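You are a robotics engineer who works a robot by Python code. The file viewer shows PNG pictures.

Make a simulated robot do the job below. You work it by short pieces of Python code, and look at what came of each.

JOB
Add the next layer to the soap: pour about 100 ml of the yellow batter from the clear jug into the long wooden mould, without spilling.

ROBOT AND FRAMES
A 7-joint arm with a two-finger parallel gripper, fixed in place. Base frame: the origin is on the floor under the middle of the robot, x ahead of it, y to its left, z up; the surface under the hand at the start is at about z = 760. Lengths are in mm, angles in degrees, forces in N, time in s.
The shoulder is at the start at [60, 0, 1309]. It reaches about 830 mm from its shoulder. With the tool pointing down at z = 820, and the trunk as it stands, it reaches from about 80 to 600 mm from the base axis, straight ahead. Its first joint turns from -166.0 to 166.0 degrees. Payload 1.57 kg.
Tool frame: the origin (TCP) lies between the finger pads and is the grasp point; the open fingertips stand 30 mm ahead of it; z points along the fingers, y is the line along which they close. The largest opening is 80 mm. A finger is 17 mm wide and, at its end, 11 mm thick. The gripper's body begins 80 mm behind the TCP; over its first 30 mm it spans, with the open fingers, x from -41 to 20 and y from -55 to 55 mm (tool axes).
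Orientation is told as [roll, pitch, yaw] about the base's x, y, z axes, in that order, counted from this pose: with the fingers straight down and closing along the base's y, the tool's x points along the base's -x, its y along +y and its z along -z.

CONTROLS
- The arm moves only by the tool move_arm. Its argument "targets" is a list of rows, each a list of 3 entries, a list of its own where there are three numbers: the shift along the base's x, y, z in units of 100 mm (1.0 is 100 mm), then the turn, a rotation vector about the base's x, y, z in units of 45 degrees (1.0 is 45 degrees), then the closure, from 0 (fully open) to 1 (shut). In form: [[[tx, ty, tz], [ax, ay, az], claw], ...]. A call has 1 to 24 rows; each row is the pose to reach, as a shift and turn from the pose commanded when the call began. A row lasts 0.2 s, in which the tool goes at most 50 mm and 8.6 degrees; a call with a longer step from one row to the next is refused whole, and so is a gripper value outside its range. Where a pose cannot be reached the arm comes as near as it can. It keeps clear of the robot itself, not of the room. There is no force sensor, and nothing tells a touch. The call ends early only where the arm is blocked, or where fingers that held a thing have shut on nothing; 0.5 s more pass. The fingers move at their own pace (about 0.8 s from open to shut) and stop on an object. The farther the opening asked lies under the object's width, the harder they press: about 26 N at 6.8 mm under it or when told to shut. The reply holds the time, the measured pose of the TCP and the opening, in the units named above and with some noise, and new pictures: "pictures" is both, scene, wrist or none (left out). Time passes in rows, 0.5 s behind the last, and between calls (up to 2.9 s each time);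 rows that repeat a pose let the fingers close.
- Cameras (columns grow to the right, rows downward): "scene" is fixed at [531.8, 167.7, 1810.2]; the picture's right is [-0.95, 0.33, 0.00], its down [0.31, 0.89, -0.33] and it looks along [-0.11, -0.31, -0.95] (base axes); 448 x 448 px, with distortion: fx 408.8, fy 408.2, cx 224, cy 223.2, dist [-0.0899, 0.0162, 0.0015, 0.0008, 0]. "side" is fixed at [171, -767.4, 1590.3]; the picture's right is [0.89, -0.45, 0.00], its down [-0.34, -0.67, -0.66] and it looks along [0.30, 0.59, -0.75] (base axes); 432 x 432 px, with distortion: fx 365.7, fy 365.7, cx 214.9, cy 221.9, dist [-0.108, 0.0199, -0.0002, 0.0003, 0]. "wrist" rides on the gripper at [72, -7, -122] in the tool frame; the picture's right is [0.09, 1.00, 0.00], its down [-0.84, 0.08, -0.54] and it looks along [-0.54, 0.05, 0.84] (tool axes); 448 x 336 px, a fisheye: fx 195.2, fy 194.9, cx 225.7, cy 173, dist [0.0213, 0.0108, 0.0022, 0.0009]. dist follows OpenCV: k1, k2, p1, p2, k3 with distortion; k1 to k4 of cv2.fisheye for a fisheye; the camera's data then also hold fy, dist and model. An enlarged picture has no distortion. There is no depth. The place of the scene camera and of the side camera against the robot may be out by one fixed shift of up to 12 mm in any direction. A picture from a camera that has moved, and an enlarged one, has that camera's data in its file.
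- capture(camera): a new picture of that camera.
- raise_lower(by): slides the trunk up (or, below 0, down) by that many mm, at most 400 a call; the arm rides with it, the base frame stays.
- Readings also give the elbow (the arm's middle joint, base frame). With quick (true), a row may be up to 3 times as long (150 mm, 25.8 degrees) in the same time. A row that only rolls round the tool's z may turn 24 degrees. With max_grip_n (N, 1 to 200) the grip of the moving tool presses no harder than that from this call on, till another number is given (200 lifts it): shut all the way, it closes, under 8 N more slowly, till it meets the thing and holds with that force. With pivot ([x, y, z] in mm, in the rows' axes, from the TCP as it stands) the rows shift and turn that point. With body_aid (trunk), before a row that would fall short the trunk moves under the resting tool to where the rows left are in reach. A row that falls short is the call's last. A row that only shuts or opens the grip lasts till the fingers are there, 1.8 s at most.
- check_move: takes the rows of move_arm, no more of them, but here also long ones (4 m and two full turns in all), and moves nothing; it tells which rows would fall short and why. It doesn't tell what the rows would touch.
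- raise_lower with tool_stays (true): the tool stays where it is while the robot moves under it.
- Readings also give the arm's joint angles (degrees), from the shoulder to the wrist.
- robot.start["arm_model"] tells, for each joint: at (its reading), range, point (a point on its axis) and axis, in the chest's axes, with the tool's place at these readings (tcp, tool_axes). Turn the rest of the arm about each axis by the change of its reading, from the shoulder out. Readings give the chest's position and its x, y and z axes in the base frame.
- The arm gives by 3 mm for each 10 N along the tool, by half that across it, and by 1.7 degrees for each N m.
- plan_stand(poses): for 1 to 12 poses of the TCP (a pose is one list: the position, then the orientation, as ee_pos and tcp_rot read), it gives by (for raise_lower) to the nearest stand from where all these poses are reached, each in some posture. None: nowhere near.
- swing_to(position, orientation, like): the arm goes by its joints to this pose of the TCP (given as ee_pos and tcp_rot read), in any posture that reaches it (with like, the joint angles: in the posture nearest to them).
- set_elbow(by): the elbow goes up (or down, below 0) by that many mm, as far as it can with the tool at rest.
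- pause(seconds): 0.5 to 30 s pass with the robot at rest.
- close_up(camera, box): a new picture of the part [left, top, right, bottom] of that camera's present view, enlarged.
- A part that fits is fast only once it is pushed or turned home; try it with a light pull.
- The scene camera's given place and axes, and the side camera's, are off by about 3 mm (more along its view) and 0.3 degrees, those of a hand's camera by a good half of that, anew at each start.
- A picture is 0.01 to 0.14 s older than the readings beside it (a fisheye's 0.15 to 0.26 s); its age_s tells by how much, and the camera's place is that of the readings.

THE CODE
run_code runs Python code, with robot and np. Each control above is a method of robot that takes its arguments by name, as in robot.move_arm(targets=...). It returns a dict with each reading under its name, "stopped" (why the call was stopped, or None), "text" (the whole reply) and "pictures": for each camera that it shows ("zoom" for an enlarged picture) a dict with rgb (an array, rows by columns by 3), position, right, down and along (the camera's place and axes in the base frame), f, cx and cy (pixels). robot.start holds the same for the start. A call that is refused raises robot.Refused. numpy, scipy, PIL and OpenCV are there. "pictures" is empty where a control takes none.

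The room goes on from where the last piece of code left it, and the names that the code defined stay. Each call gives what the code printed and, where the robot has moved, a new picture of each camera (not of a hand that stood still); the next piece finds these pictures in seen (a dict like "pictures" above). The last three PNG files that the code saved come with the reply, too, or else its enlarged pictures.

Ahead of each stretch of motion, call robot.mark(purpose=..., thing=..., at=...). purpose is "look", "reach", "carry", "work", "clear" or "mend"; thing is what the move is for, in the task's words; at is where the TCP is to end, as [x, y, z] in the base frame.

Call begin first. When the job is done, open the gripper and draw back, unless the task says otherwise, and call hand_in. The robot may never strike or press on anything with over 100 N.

Request:
begin()

```text
The code runs in /workdir/runs/start0.
clock: 0.0
ee_pos: [361.2, -40.7, 1159.5]
tcp_rot: [0.1, 0.0, 0.0]
grip_width: 80.0
joint angles: [73.6, 99.9, -79.2, 128.9, 104.5, -92.0, 56.6]
elbow: [169.3, -272.8, 1364.2]
trunk travel left (down, up): [-684.0, 306.0]
chest position: [-0.5, -0.7, 1308.7]
chest axes: [[1.0, 0.0, 0.0], [0.0, 1.0, 0.0], [0.0, 0.0, 1.0]]
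at 0 s; pictures: scene, wrist, side
```

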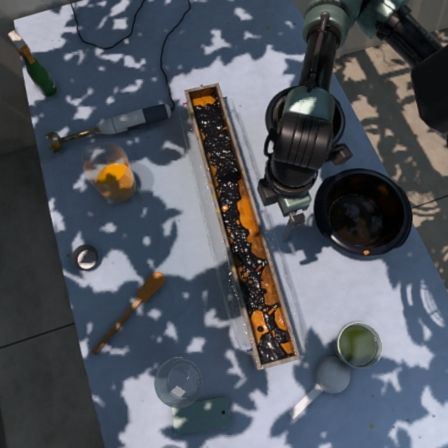

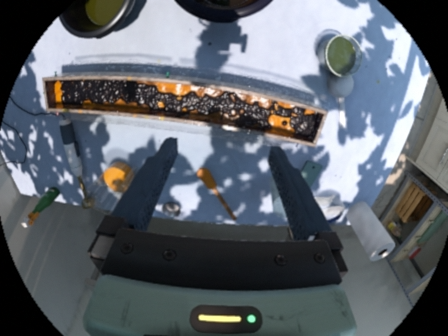

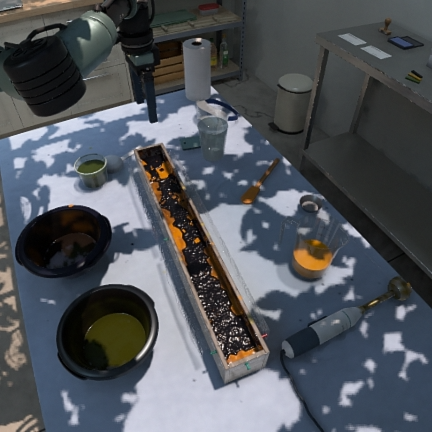

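```python
from PIL import Image
import cv2, json
print({k:(v if k!='pictures' else '...') for k,v in robot.start.items()})
for k,p in robot.start['pictures'].items():
    print(k,{a:b for a,b in p.items() if a!='rgb'})
def save(p,name,scale=1):
    im=Image.fromarray(p['rgb'] if isinstance(p,dict) else p)
    if scale!=1: im=im.resize((int(im.width*scale),int(im.height*scale)),Image.LANCZOS)
    im.save(name)
def zoom(cam,box,name=None,scale=1):
    r=robot.close_up(camera=cam,box=box)
    p=r['pictures']['zoom']
    if name: save(p,name,scale)
    return p
z1=zoom('scene',[70,130,150,210],'z1.png',2)
z2=zoom('side',[272,200,362,290],'z2.png',2)
z3=zoom('wrist',[85,140,155,210],'z3.png',2)
for p in (z1,z2,z3): print(p['rgb'].shape,{a:b for a,b in p.items() if a!='rgb'})
```

```text
{'stopped': None, 'text': 'clock: 0.0\nee_pos: [361.2, -40.7, 1159.5]\ntcp_rot: [0.1, 0.0, 0.0]\ngrip_width: 80.0\njoint angles: [73.6, 99.9, -79.2, 128.9, 104.5, -92.0, 56.6]\nelbow: [169.3, -272.8, 1364.2]\ntrunk travel left (down, up): [-684.0, 306.0]\nchest position: [-0.5, -0.7, 1308.7]\nchest axes: [[1.0, 0.0, 0.0], [0.0, 1.0, 0.0], [0.0, 0.0, 1.0]]', 'clock': 0.0, 'ee_pos': [361.2, -40.7, 1159.5], 'tcp_rot': [0.1, 0.0, 0.0], 'grip_width': 80.0, 'joint angles': [73.6, 99.9, -79.2, 128.9, 104.5, -92.0, 56.6], 'elbow': [169.3, -272.8, 1364.2], 'trunk travel left (down, up)': [-684.0, 306.0], 'chest position': [-0.5, -0.7, 1308.7], 'chest axes': [[1.0, 0.0, 0.0], [0.0, 1.0, 0.0], [0.0, 0.0, 1.0]], 'pictures': '...', 'arm_model': {'at': [73.59, 99.94, -79.16, 128.93, 104.49, -92.03, 56.58], 'range': [[-164.0, 164.0], [-66.0, 124.0], [-147.0, 147.0], [2.0, 147.0], [-164.0, 164.0], [-115.0, 115.0], [-172.0, 172.0]], 'point': [[60.0, 0.0, 90.0], [60.0, 0.0, 0.0], [85.0, -85.0, 15.5], [171.7, -274.1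, 57.4], [248.9, -210.4, 68.4], [361.2, -40.3, 75.6], [361.3, -40.4, 5.6]], 'axis': [[0.0, 0.0, -1.0], [-0.9593, -0.2825, 0.0], [0.2783, -0.9449, 0.1726], [-0.2283, 0.1095, 0.9674], [0.5509, 0.8338, 0.0356], [0.8343, -0.5512, 0.0007], [0.0006, -0.0003, -1.0]], 'slides': [False, False, False, False, False, False, False], 'tcp': [361.4, -40.4, -149.4], 'tool_axes': [[-1.0, 0.0005, -0.0006], [0.0005, 1.0, -0.0003], [0.0006, -0.0003, -1.0]]}}
scene {'position': array([ 531.8,  167.7, 1810.2]), 'right': array([-0.9454,  0.326 ,  0.    ]), 'down': array([ 0.3083,  0.8938, -0.3256]), 'along': array([-0.1062, -0.3078, -0.9455]), 'f': 408.8, 'cx': 224.0, 'cy': 223.2, 'fy': 408.2, 'dist': array([-0.0899,  0.0162,  0.0015,  0.0008,  0.    ]), 'model': 'radial', 'age_s': 0.033}
wrist {'position': array([ 291.1,  -46.9, 1282.4]), 'right': array([-0.0913,  0.9958, -0.    ]), 'down': array([0.8366, 0.0767, 0.5423]), 'along': array([ 0.54  ,  0.0495, -0.8402]), 'f': 195.2, 'cx': 225.7, 'cy': 173.0, 'fy': 194.9, 'dist': array([0.0213, 0.0108, 0.0022, 0.0009]), 'model': 'fisheye', 'age_s': 0.217}
side {'position': array([ 171. , -767.4, 1590.3]), 'right': array([ 0.8915, -0.453 ,  0.    ]), 'down': array([-0.3401, -0.6692, -0.6607]), 'along': array([ 0.2993,  0.589 , -0.7506]), 'f': 365.7, 'cx': 214.9, 'cy': 221.9, 'fy': 365.7, 'dist': array([-0.108 ,  0.0199, -0.0002,  0.0003,  0.    ]), 'model': 'radial', 'age_s': 0.076}
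(448, 448, 3) {'position': array([ 531.8,  167.7, 1810.2]), 'right': array([-0.9454,  0.326 ,  0.    ]), 'down': array([ 0.3083,  0.8938, -0.3256]), 'along': array([-0.1062, -0.3078, -0.9455]), 'f': 2213.4, 'cx': 849.8, 'cy': 517.7, 'age_s': 0.033}
(432, 432, 3) {'position': array([ 171. , -767.4, 1590.3]), 'right': array([ 0.8915, -0.453 ,  0.    ]), 'down': array([-0.3401, -0.6692, -0.6607]), 'along': array([ 0.2993,  0.589 , -0.7506]), 'f': 1698.5, 'cx': -266.0, 'cy': 106.1, 'age_s': 0.076}
(448, 448, 3) {'position': array([ 291.1,  -46.9, 1282.4]), 'right': array([-0.0913,  0.9958, -0.    ]), 'down': array([0.8366, 0.0767, 0.5423]), 'along': array([ 0.54  ,  0.0495, -0.8402]), 'f': 904.5, 'cx': 789.6, 'cy': 212.3, 'age_s': 0.217}
at 0 s; pictures: z1.png, z2.png, z3.png
```

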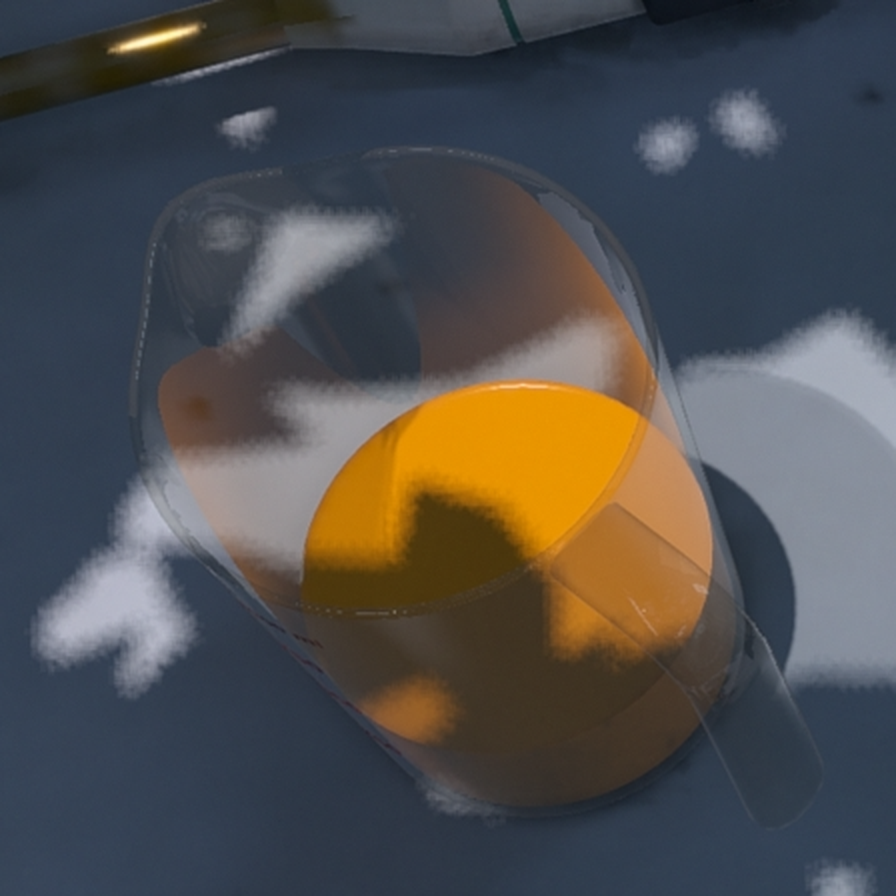

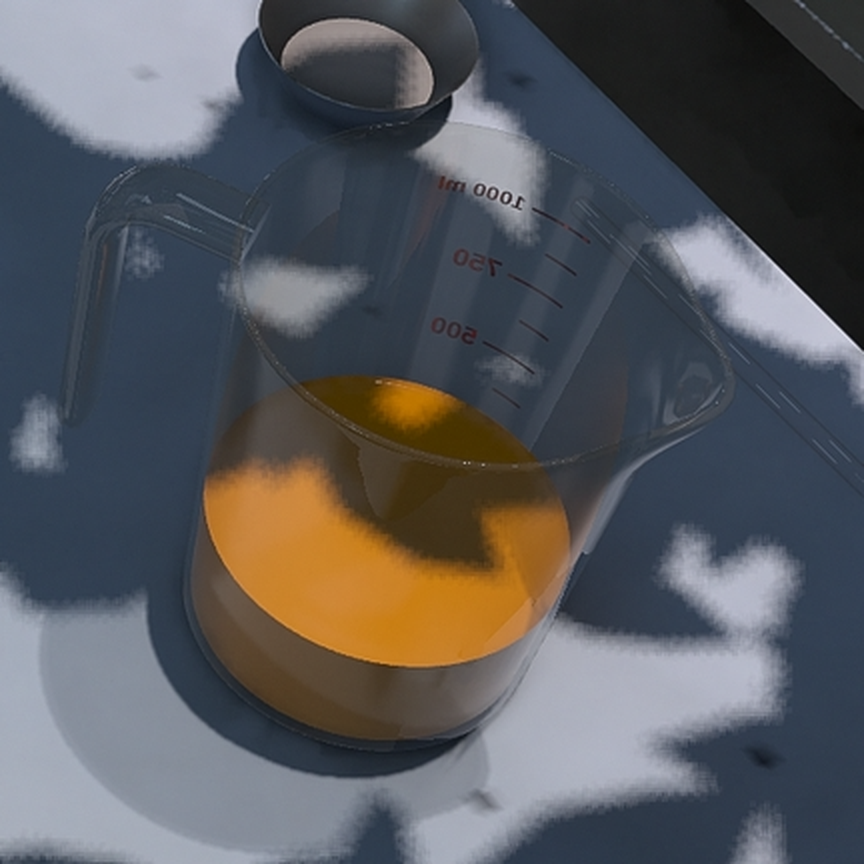

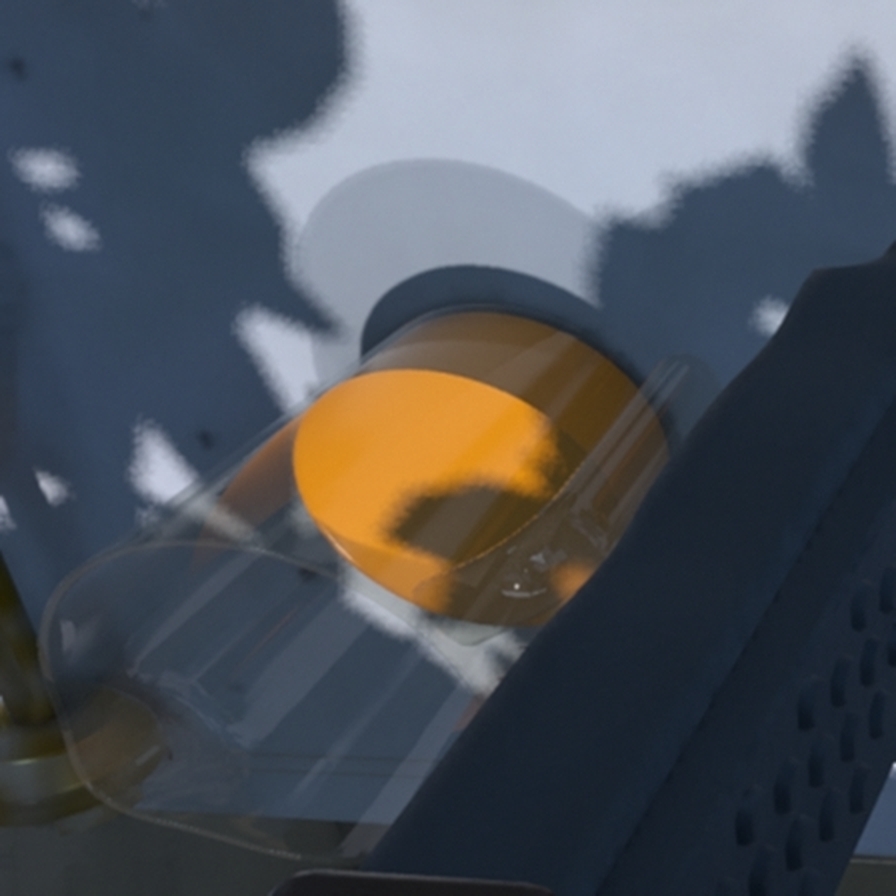

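```python
m1=zoom('scene',[150,70,310,230],'m1.png',2)
m2=zoom('scene',[190,220,350,380],'m2.png',2)
m3=zoom('side',[170,240,330,400],'m3.png',2)
```

```text
at 0 s; pictures: m1.png, m2.png, m3.png
```

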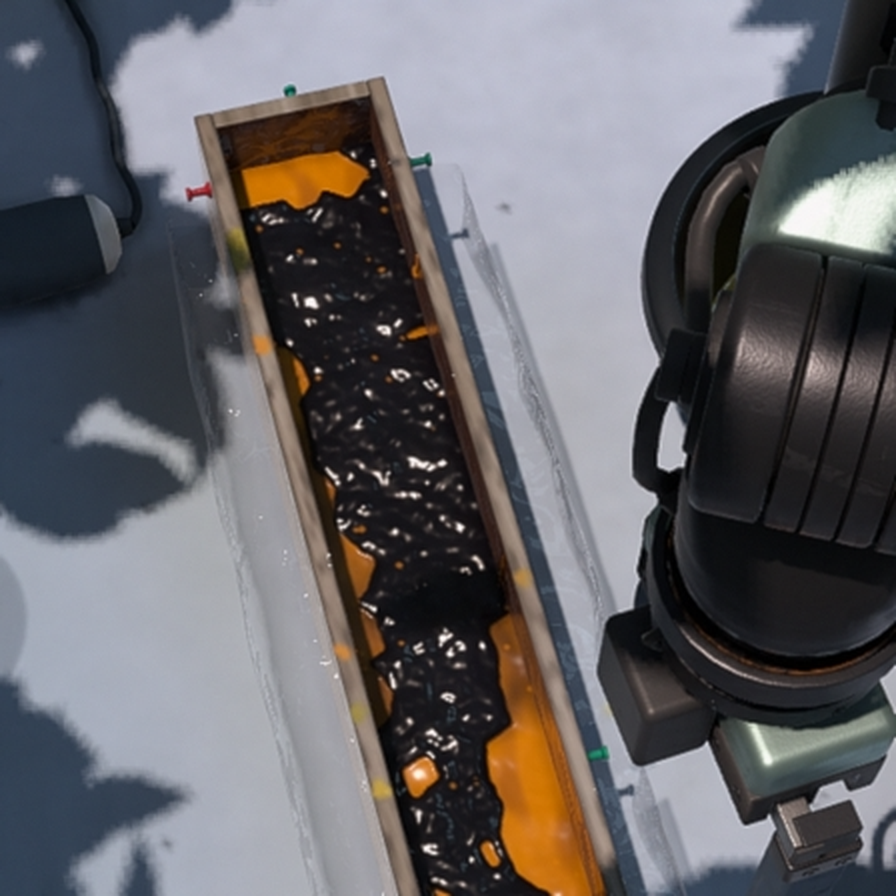

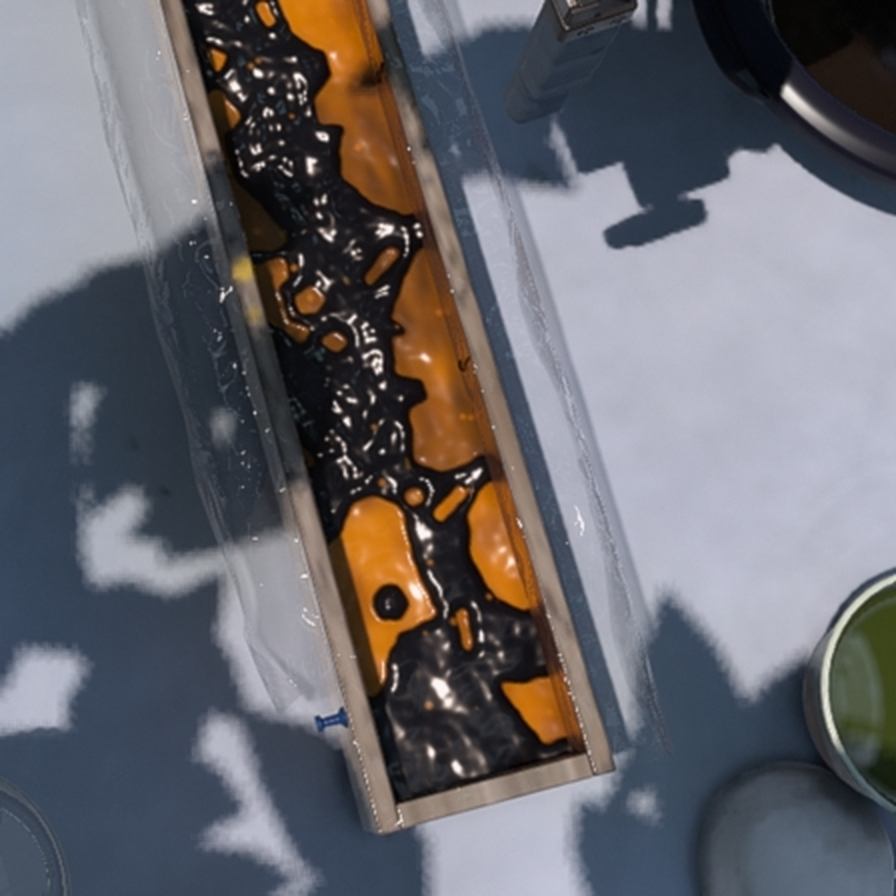

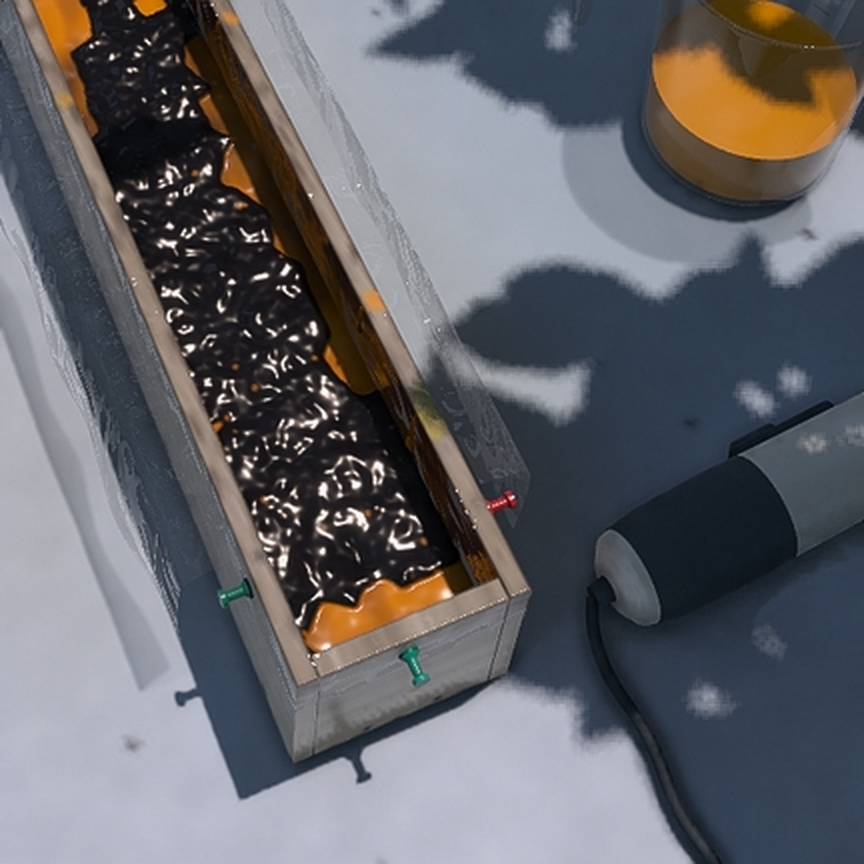

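```python
m4=zoom('side',[100,100,260,260],'m4.png',2)
save(robot.start['pictures']['scene'],'s.png',2.3)
save(robot.start['pictures']['side'],'s2.png',2.3)
```

```text
at 0 s; pictures: m4.png, s.png, s2.png
```

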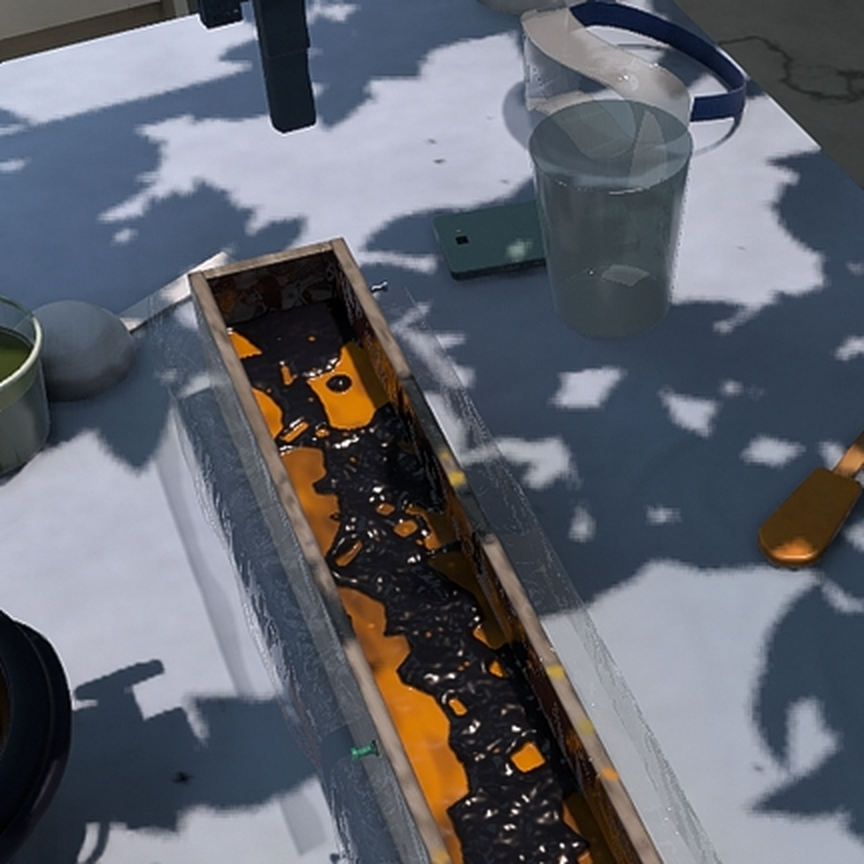

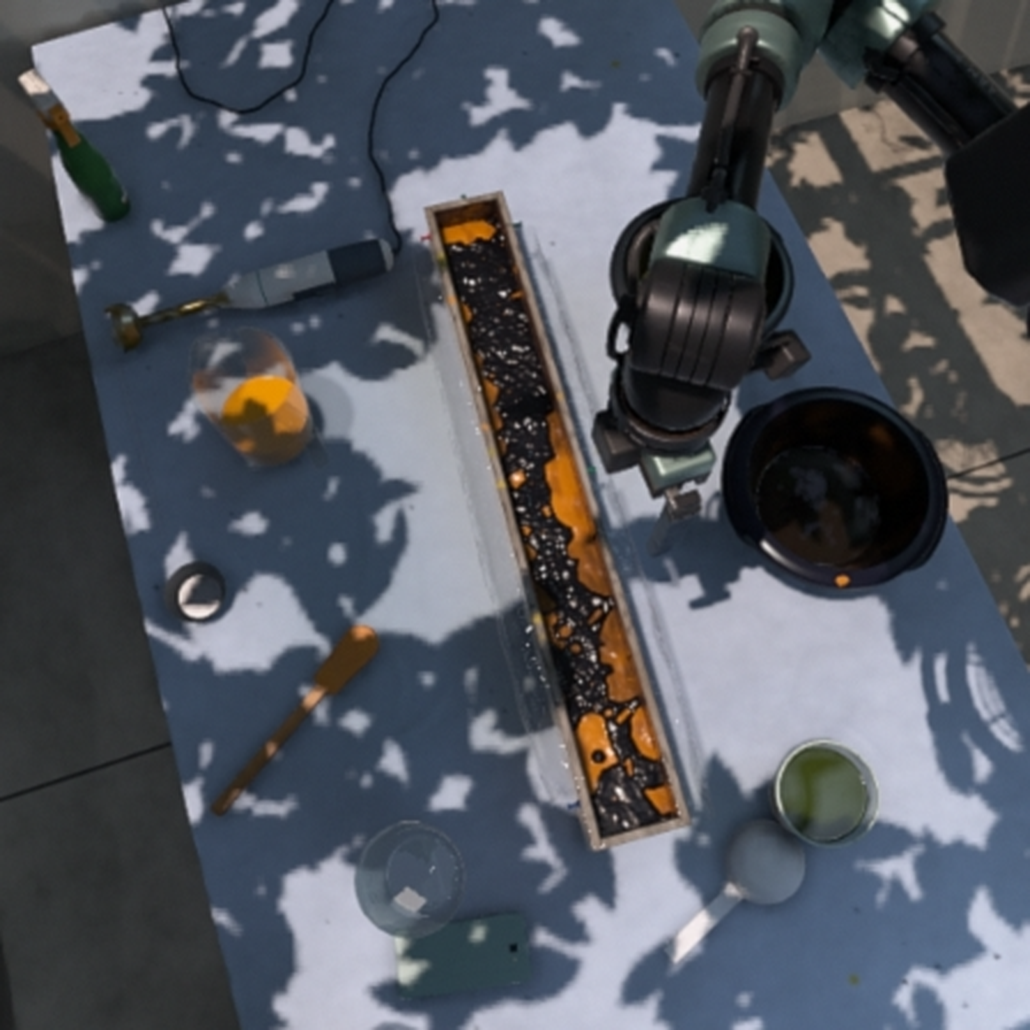

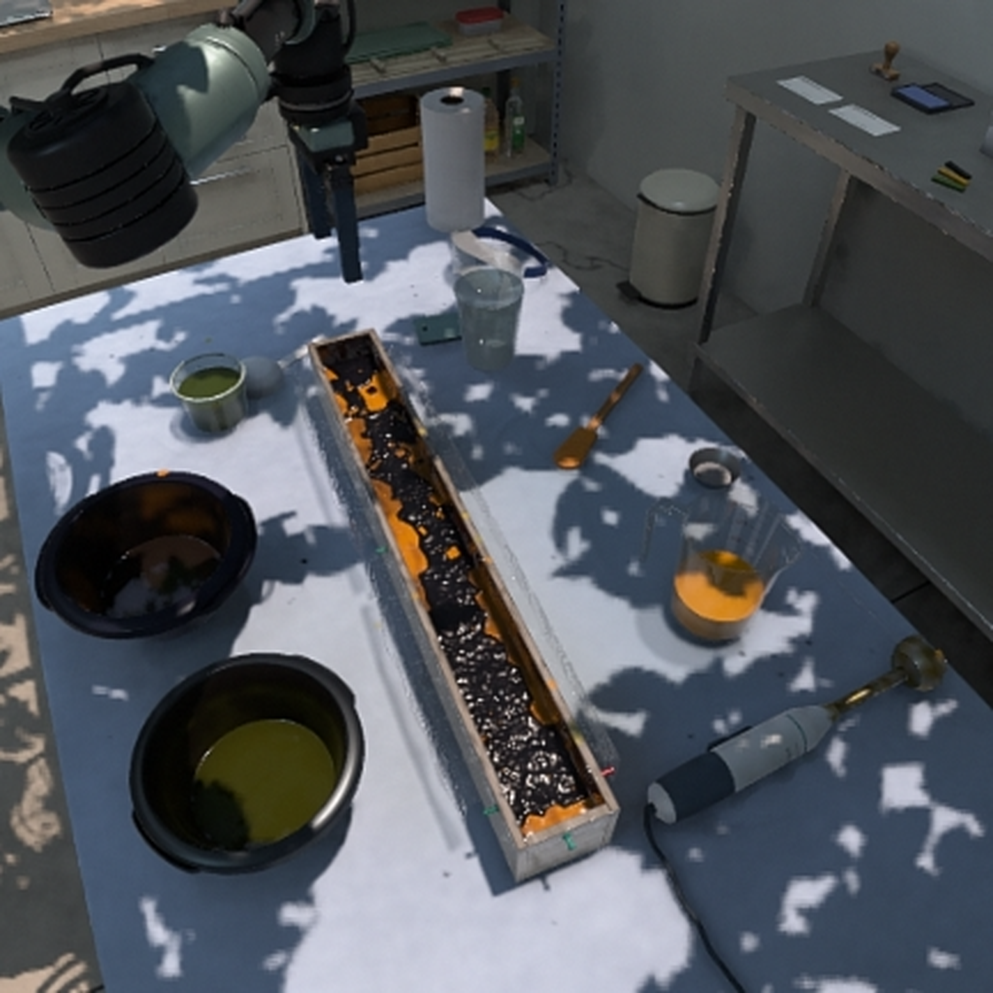

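```python
w1=zoom('wrist',[25,55,105,135],'w1.png',2)
w2=zoom('wrist',[270,85,350,165],'w2.png',2)
w3=zoom('wrist',[130,70,330,270],'w3.png',2)
def Rc(p):
    R=np.array([p['right'],p['down'],p['along']],float)
    u,s,vt=np.linalg.svd(R); return u@vt
def ray(p,uv):
    uv=np.array(uv,float).reshape(-1,1,2)
    K=np.array([[p['f'],0,p['cx']],[0,p.get('fy',p['f']),p['cy']],[0,0,1]])
    if 'dist' in p and p.get('model')=='fisheye': n=cv2.fisheye.undistortPoints(uv,K,np.array(p['dist']))
    elif 'dist' in p: n=cv2.undistortPoints(uv,K,np.array(p['dist']))
    else: n=(uv-[p['cx'],p['cy']])/p['f']
    n=n.reshape(-1,2); d=np.c_[n,np.ones(len(n))]@Rc(p)
    d/=np.linalg.norm(d,axis=1)[:,None]
    return d if len(d)>1 else d[0]
def proj(p,X):
    X=np.array(X,float).reshape(-1,3); c=(X-p['position'])@Rc(p).T
    K=np.array([[p['f'],0,p['cx']],[0,p.get('fy',p['f']),p['cy']],[0,0,1]])
    if 'dist' in p and p.get('model')=='fisheye': uv=cv2.fisheye.projectPoints(c.reshape(-1,1,3),np.zeros(3),np.zeros(3),K,np.array(p['dist']))[0]
    elif 'dist' in p: uv=cv2.projectPoints(c,np.zeros(3),np.zeros(3),K,np.array(p['dist']))[0]
    else: uv=c[:,:2]/c[:,2:]*p['f']+[p['cx'],p['cy']]
    return uv.reshape(-1,2)
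def tri(obs):
    A=np.zeros((3,3));b=np.zeros(3);L=[]
    for p,uv in obs:
        d=ray(p,uv);M=np.eye(3)-np.outer(d,d);A+=M;b+=M@p['position'];L.append((M,p['position']))
    X=np.linalg.solve(A,b)
    return X,[np.linalg.norm(M@(X-o)) for M,o in L]
def onz(p,uv,z):
    d=np.atleast_2d(ray(p,uv)); X=p['position']+d*((z-p['position'][2])/d[:,2])[:,None]
    return X if len(X)>1 else X[0]
def h(u,v,s=2): return ((u+0.5)/s-0.5,(v+0.5)/s-0.5)
np.set_printoptions(precision=1,suppress=True)
for nm,o in dict(A=[(m1,h(195,117)),(m3,h(531,591))],B=[(m1,h(384,77)),(m3,h(299,686))],C=[(m2,h(382,833)),(m4,h(343,238))],D=[(m2,h(615,768)),(m4,h(189,274))]).items():
    print(nm,*tri(o))
```

```text
A [ 401.8 -559.1  852.6] [np.float64(2.0516241054246684), np.float64(2.0516241054246716)]
B [ 303.1 -550.2  853.2] [np.float64(1.9992816114577856), np.float64(1.9992816114577545)]
C [466.5 207.2 853. ] [np.float64(2.272024882283948), np.float64(2.2720248822838154)]
D [368.5 214.8 853.9] [np.float64(1.969409515230792), np.float64(1.969409515230749)]
at 0 s; pictures: w1.png, w2.png, w3.png
```

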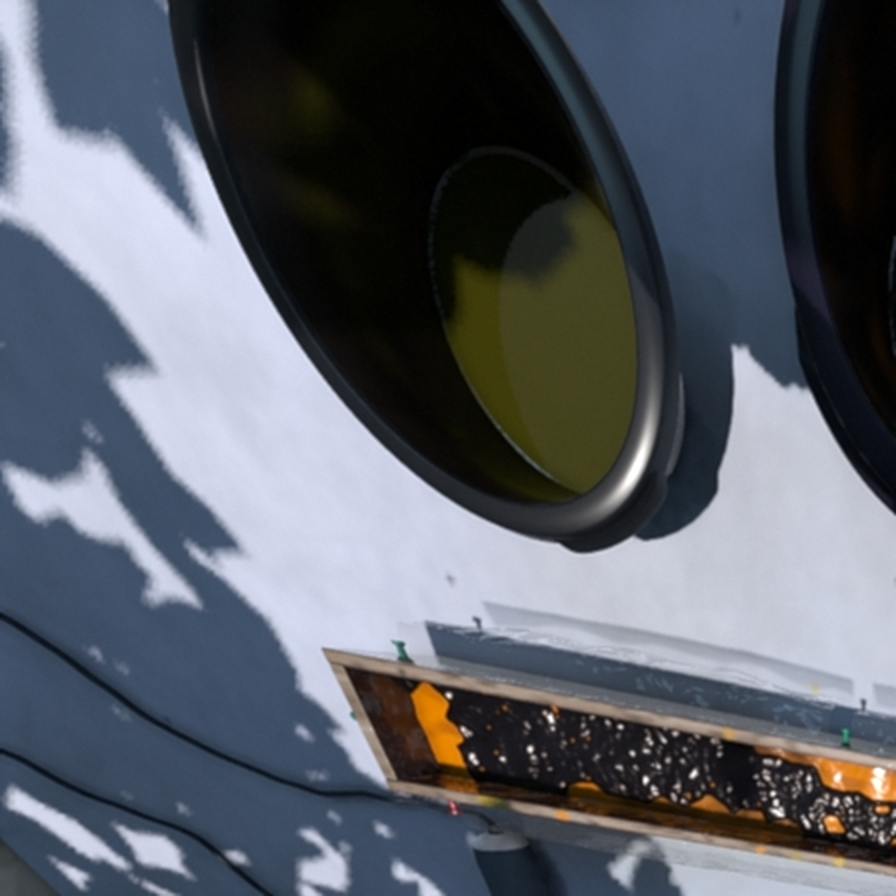

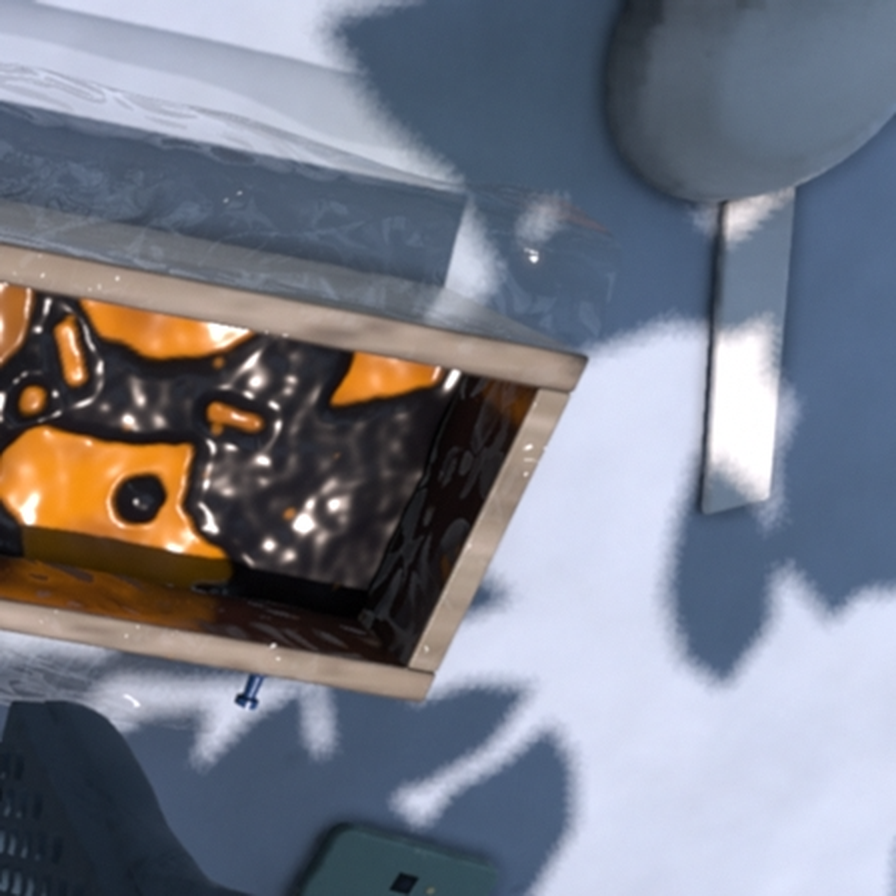

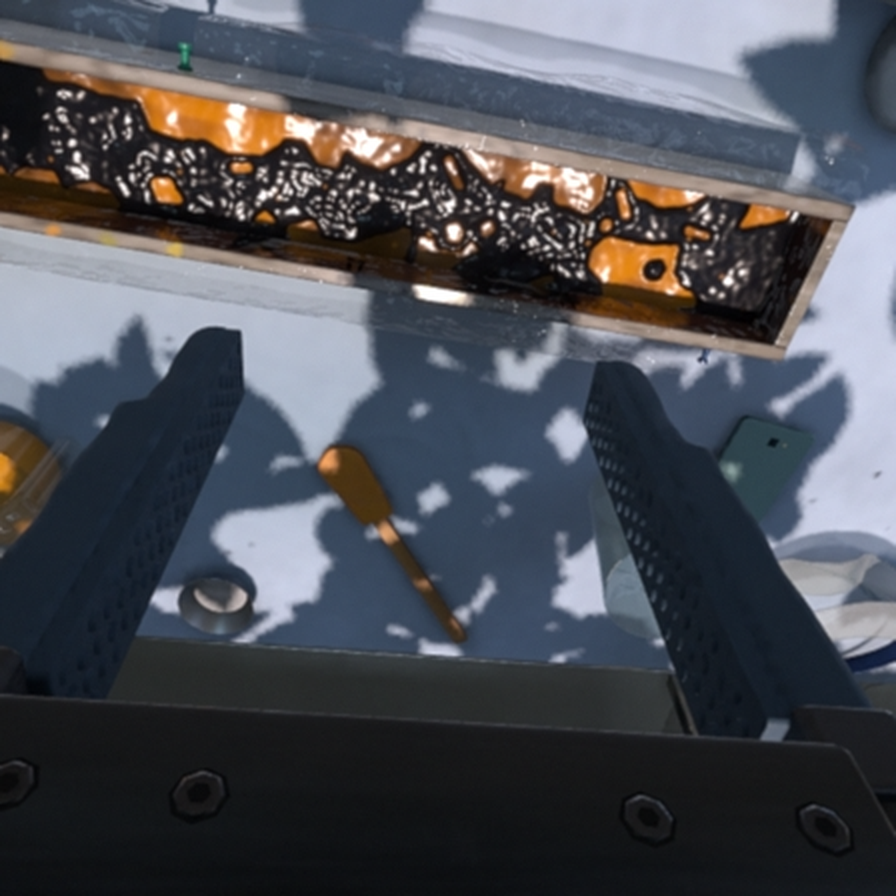

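```python
corn=dict(A=[(m1,h(195,117)),(m3,h(531,591)),(w1,h(390,791))],B=[(m1,h(384,77)),(m3,h(299,686)),(w1,h(322,648))],C=[(m2,h(382,833)),(m4,h(343,238)),(w2,h(424,700))],D=[(m2,h(615,768)),(m4,h(189,274)),(w2,h(589,355))])
for nm,o in corn.items():
    X,_=tri(o[:2]); print(nm,X,onz(*o[2],X[2]),tri(o))
f1=zoom('side',[115,65,180,130],'f1.png',2)
f2=zoom('scene',[255,180,330,255],'f2.png',2)
f3=zoom('side',[268,205,318,255],'f3.png',2)
for p in (f1,f2):
    print(proj(p,[[361.2,-40.7+40,1129.5],[361.2,-40.7-40,1129.5],[361.2,-40.7+51,1129.5],[361.2,-40.7-51,1129.5]])*2)
```

```text
A [ 401.8 -559.1  852.6] [ 403.4 -557.9  852.6] (array([ 402.4, -558.9,  852.2]), [np.float64(2.556998108888643), np.float64(1.6560363124942965), np.float64(1.1853058297432353)])
B [ 303.1 -550.2  853.2] [ 304.9 -547.2  853.2] (array([ 303.8, -549.9,  852. ]), [np.float64(2.666331174463518), np.float64(1.5971571798201332), np.float64(1.4406072028938404)])
C [466.5 207.2 853. ] [466.4 201.4 853. ] (array([466.7, 205.5, 852.2]), [np.float64(3.451239038530385), np.float64(2.094124952188349), np.float64(3.1779332819794344)])
D [368.5 214.8 853.9] [368.2 208.5 853.9] (array([368.5, 213.2, 852.6]), [np.float64(3.1248668324171587), np.float64(2.221430416499359), np.float64(3.3855031223733807)])
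[[342.9 558.2]
 [493.3 777.1]
 [323.5 530. ]
 [515.4 809.2]]
[[353.6 642.5]
 [158.5 169.5]
 [381.5 710.1]
 [132.7 106.9]]
at 0 s; pictures: f1.png, f2.png, f3.png
```

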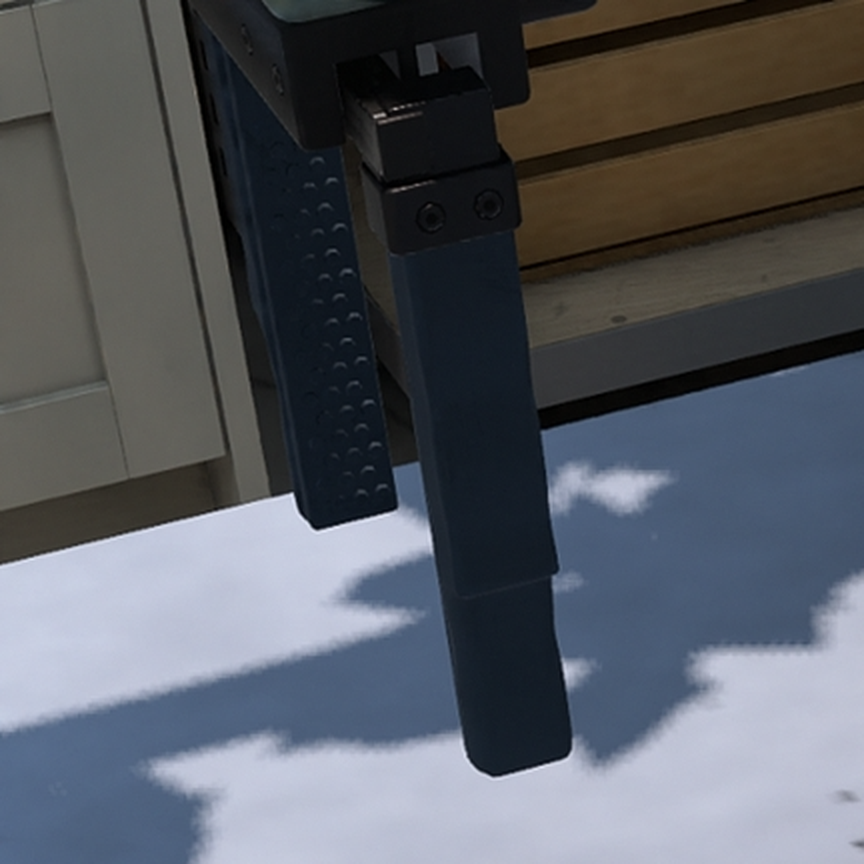

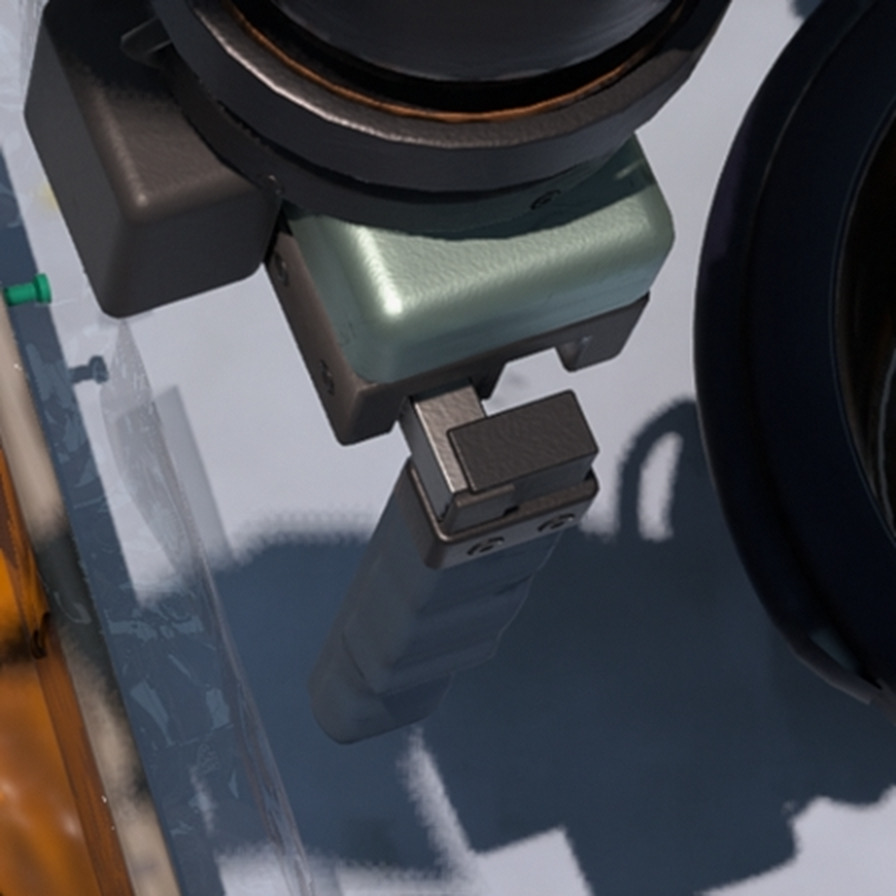

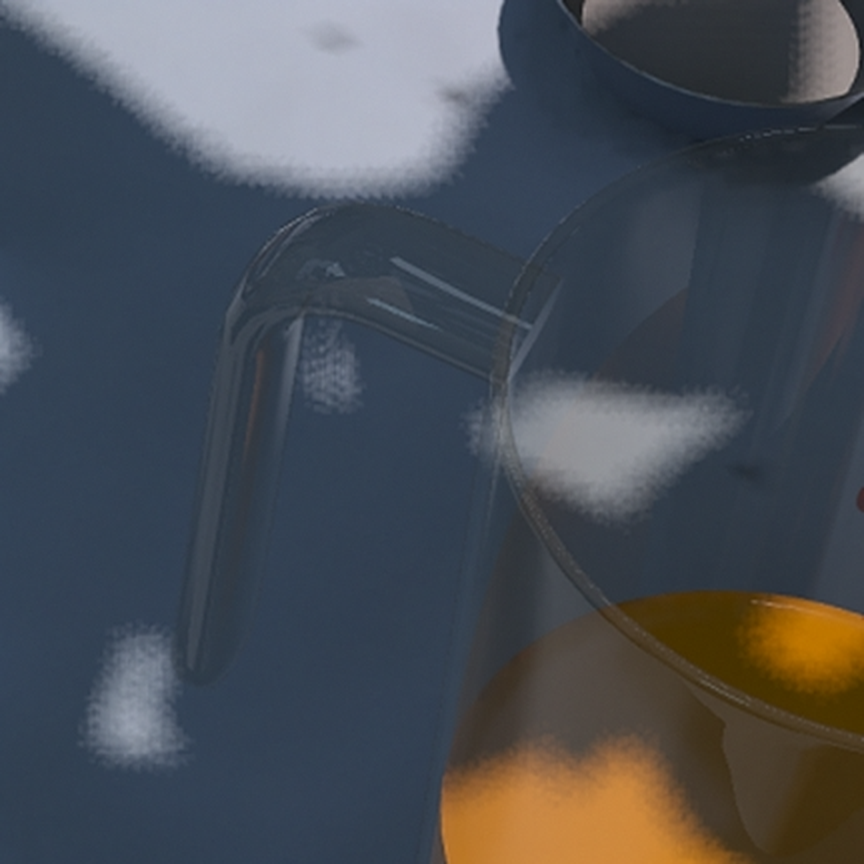

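```python
from scipy.optimize import least_squares
from scipy.spatial.transform import Rotation as Rot
for p in (z1,m1,m2,f2): p['cam']='scene'
for p in (z2,m3,m4,f1,f3): p['cam']='side'
for p in (z3,w1,w2,w3): p['cam']='wrist'
pts=dict(corn)
pts.update(s1=[(z1,h(667,146)),(z3,h(70,228)),(m3,h(793,382))],
 s2=[(z1,h(745,123)),(z3,h(47,168)),(m3,h(756,398))],
 s3=[(z1,h(868,95)),(z3,h(16,68)),(m3,h(690,423))],
 s4=[(z1,h(196,408)),(z3,h(305,572))],
 s5=[(m1,h(504,207)),(m3,h(132,743)),(w1,h(451,579))],
 dot=[(m2,h(390,601)),(m4,h(339,383)),(w2,h(140,499))],
 ph=[(m4,h(462,240)),(w2,h(404,883))],
 pin=[(m2,h(318,723)),(m4,h(384,286)),(w2,h(246,702))],
 shc=[(m3,h(240,798)),(w1,h(426,622))],
 lad=[(m4,h(224,252)),(w2,h(703,513))])
del pts['lad']
names=list(pts)
def adj(p,x):
    i=['scene','side','wrist'].index(p['cam'])
    q=dict(p); q['position']=p['position']+x[i*6:i*6+3]+(x[18:21] if i<2 else 0)
    R=Rot.from_rotvec(np.radians(x[i*6+3:i*6+6])).as_matrix()
    for k in ('right','down','along'): q[k]=R@p[k]
    return q
fing=[(f1,h(357,520),[361.2,-0.6,1129.5]),(f2,h(388,731),[361.2,10.4,1129.5]),(f1,h(533,768),[361.2,-91.6,1129.5])]
def res(x,wf=1):
    r=[]
    for j,n in enumerate(names):
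        X=x[21+3*j:24+3*j]
        for p,uv in pts[n]:
            q=adj(p,x); r+=list((proj(q,X)[0]-uv)/0.8)
    for p,uv,X in fing:
        q=adj(p,x); r+=list(wf*(proj(q,X)[0]-uv)/4)
    sig=[3,3,4,.3,.3,.3]*2+[1.6]*3+[.17]*3+[6]*3
    r+=list(x[:21]/sig)
    tz=[x[23+3*names.index(n)] for n in ('s1','s2','s3','s4','s5','shc')]
    r+=list((np.array(tz)-np.mean(tz))/0.5)
    tz=[x[23+3*names.index(n)] for n in 'ABCD']
    r+=list((np.array(tz)-np.mean(tz))/0.3)
    return np.array(r)
x0=np.r_[np.zeros(21),np.concatenate([tri(pts[n])[0] for n in names])]
np.set_printoptions(precision=2,suppress=True)
for wf in (0,1):
    s=least_squares(res,x0,args=(wf,)); BA=s.x
    print(wf,s.cost,BA[:21].reshape(-1,3))
    for j,n in enumerate(names): print(n,BA[21+3*j:24+3*j])
    for p,uv,X in fing: print(proj(adj(p,BA),X)[0]-uv)
print('wrist fingertips',proj(w3,[[361.2-8.5,-.6,1129.5],[361.2+8.5,-.6,1129.5],[361.2-8.5,-80.6,1129.5],[361.2+8.5,-80.6,1129.5]])*2)
def enh(p,name,g=1.0,scale=2):
    a=p['rgb'].astype(float); lab=cv2.cvtColor(p['rgb'],cv2.COLOR_RGB2LAB)
    lab[...,0]=cv2.createCLAHE(3.0,(4,4)).apply(lab[...,0]); save(cv2.cvtColor(lab,cv2.COLOR_LAB2RGB),name,scale)
def zavg(cam,box,n=4):
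    L=[zoom(cam,box) for _ in range(n)]
    p=dict(L[0]); p['rgb']=np.mean([q['rgb'] for q in L],axis=0).round().astype(np.uint8); p['cam']=cam
    return p
j1=zavg('scene',[108,166,152,210]); enh(j1,'j1.png')
j2=zavg('side',[268,205,318,255]); enh(j2,'j2.png')
j3=zavg('wrist',[108,158,148,198]); enh(j3,'j3.png')
```

```text
0 9.234384241096137 [[ 0.14 -0.73  0.64]
 [ 0.02 -0.21 -0.01]
 [-0.16 -0.35 -2.09]
 [ 0.04 -0.06  0.05]
 [ 0.    0.31  0.23]
 [-0.12 -0.02  0.  ]
 [-0.06 -4.31 -3.27]]
A [ 403.79 -563.85  848.35]
B [ 305.1  -554.93  848.35]
C [468.17 203.3  848.36]
D [369.49 211.09 848.35]
s1 [ 598.17 -509.19  758.22]
s2 [ 576.65 -508.61  758.54]
s3 [ 542.63 -505.6   758.69]
s4 [ 735.35 -473.73  758.31]
s5 [ 248.5  -518.21  758.75]
dot [428.57 118.11 809.56]
ph [573.59 268.37 768.77]
pin [476.98 155.24 840.55]
shc [ 279.46 -557.04  758.2 ]
[-11.48   2.34]
[12.85 -1.13]
[-13.7    2.73]
1 11.525400962063124 [[-0.06 -1.04  0.23]
 [-0.02 -0.19  0.02]
 [-0.78  0.29 -2.32]
 [ 0.06 -0.16  0.08]
 [-2.36  0.85  0.37]
 [-0.12  0.07  0.03]
 [-3.35 -3.02 -4.7 ]]
A [ 400.55 -562.11  849.1 ]
B [ 302.08 -553.32  849.1 ]
C [464.64 203.44 849.12]
D [366.19 211.2  849.1 ]
s1 [ 594.54 -507.39  759.21]
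s2 [ 573.07 -506.83  759.53]
s3 [ 539.13 -503.85  759.7 ]
s4 [ 731.35 -471.9   759.27]
s5 [ 245.64 -516.72  759.76]
dot [425.15 118.42 810.4 ]
ph [569.45 268.03 770.19]
pin [473.42 155.47 841.38]
shc [ 276.55 -555.46  759.23]
[-1.14  0.27]
[ 1.64 -0.2 ]
[-2.66  0.63]
wrist fingertips [[602.95 341.01]
 [587.02 406.85]
 [247.71 310.27]
 [250.68 379.32]]
at 0 s; pictures: j1.png, j2.png, j3.png
```

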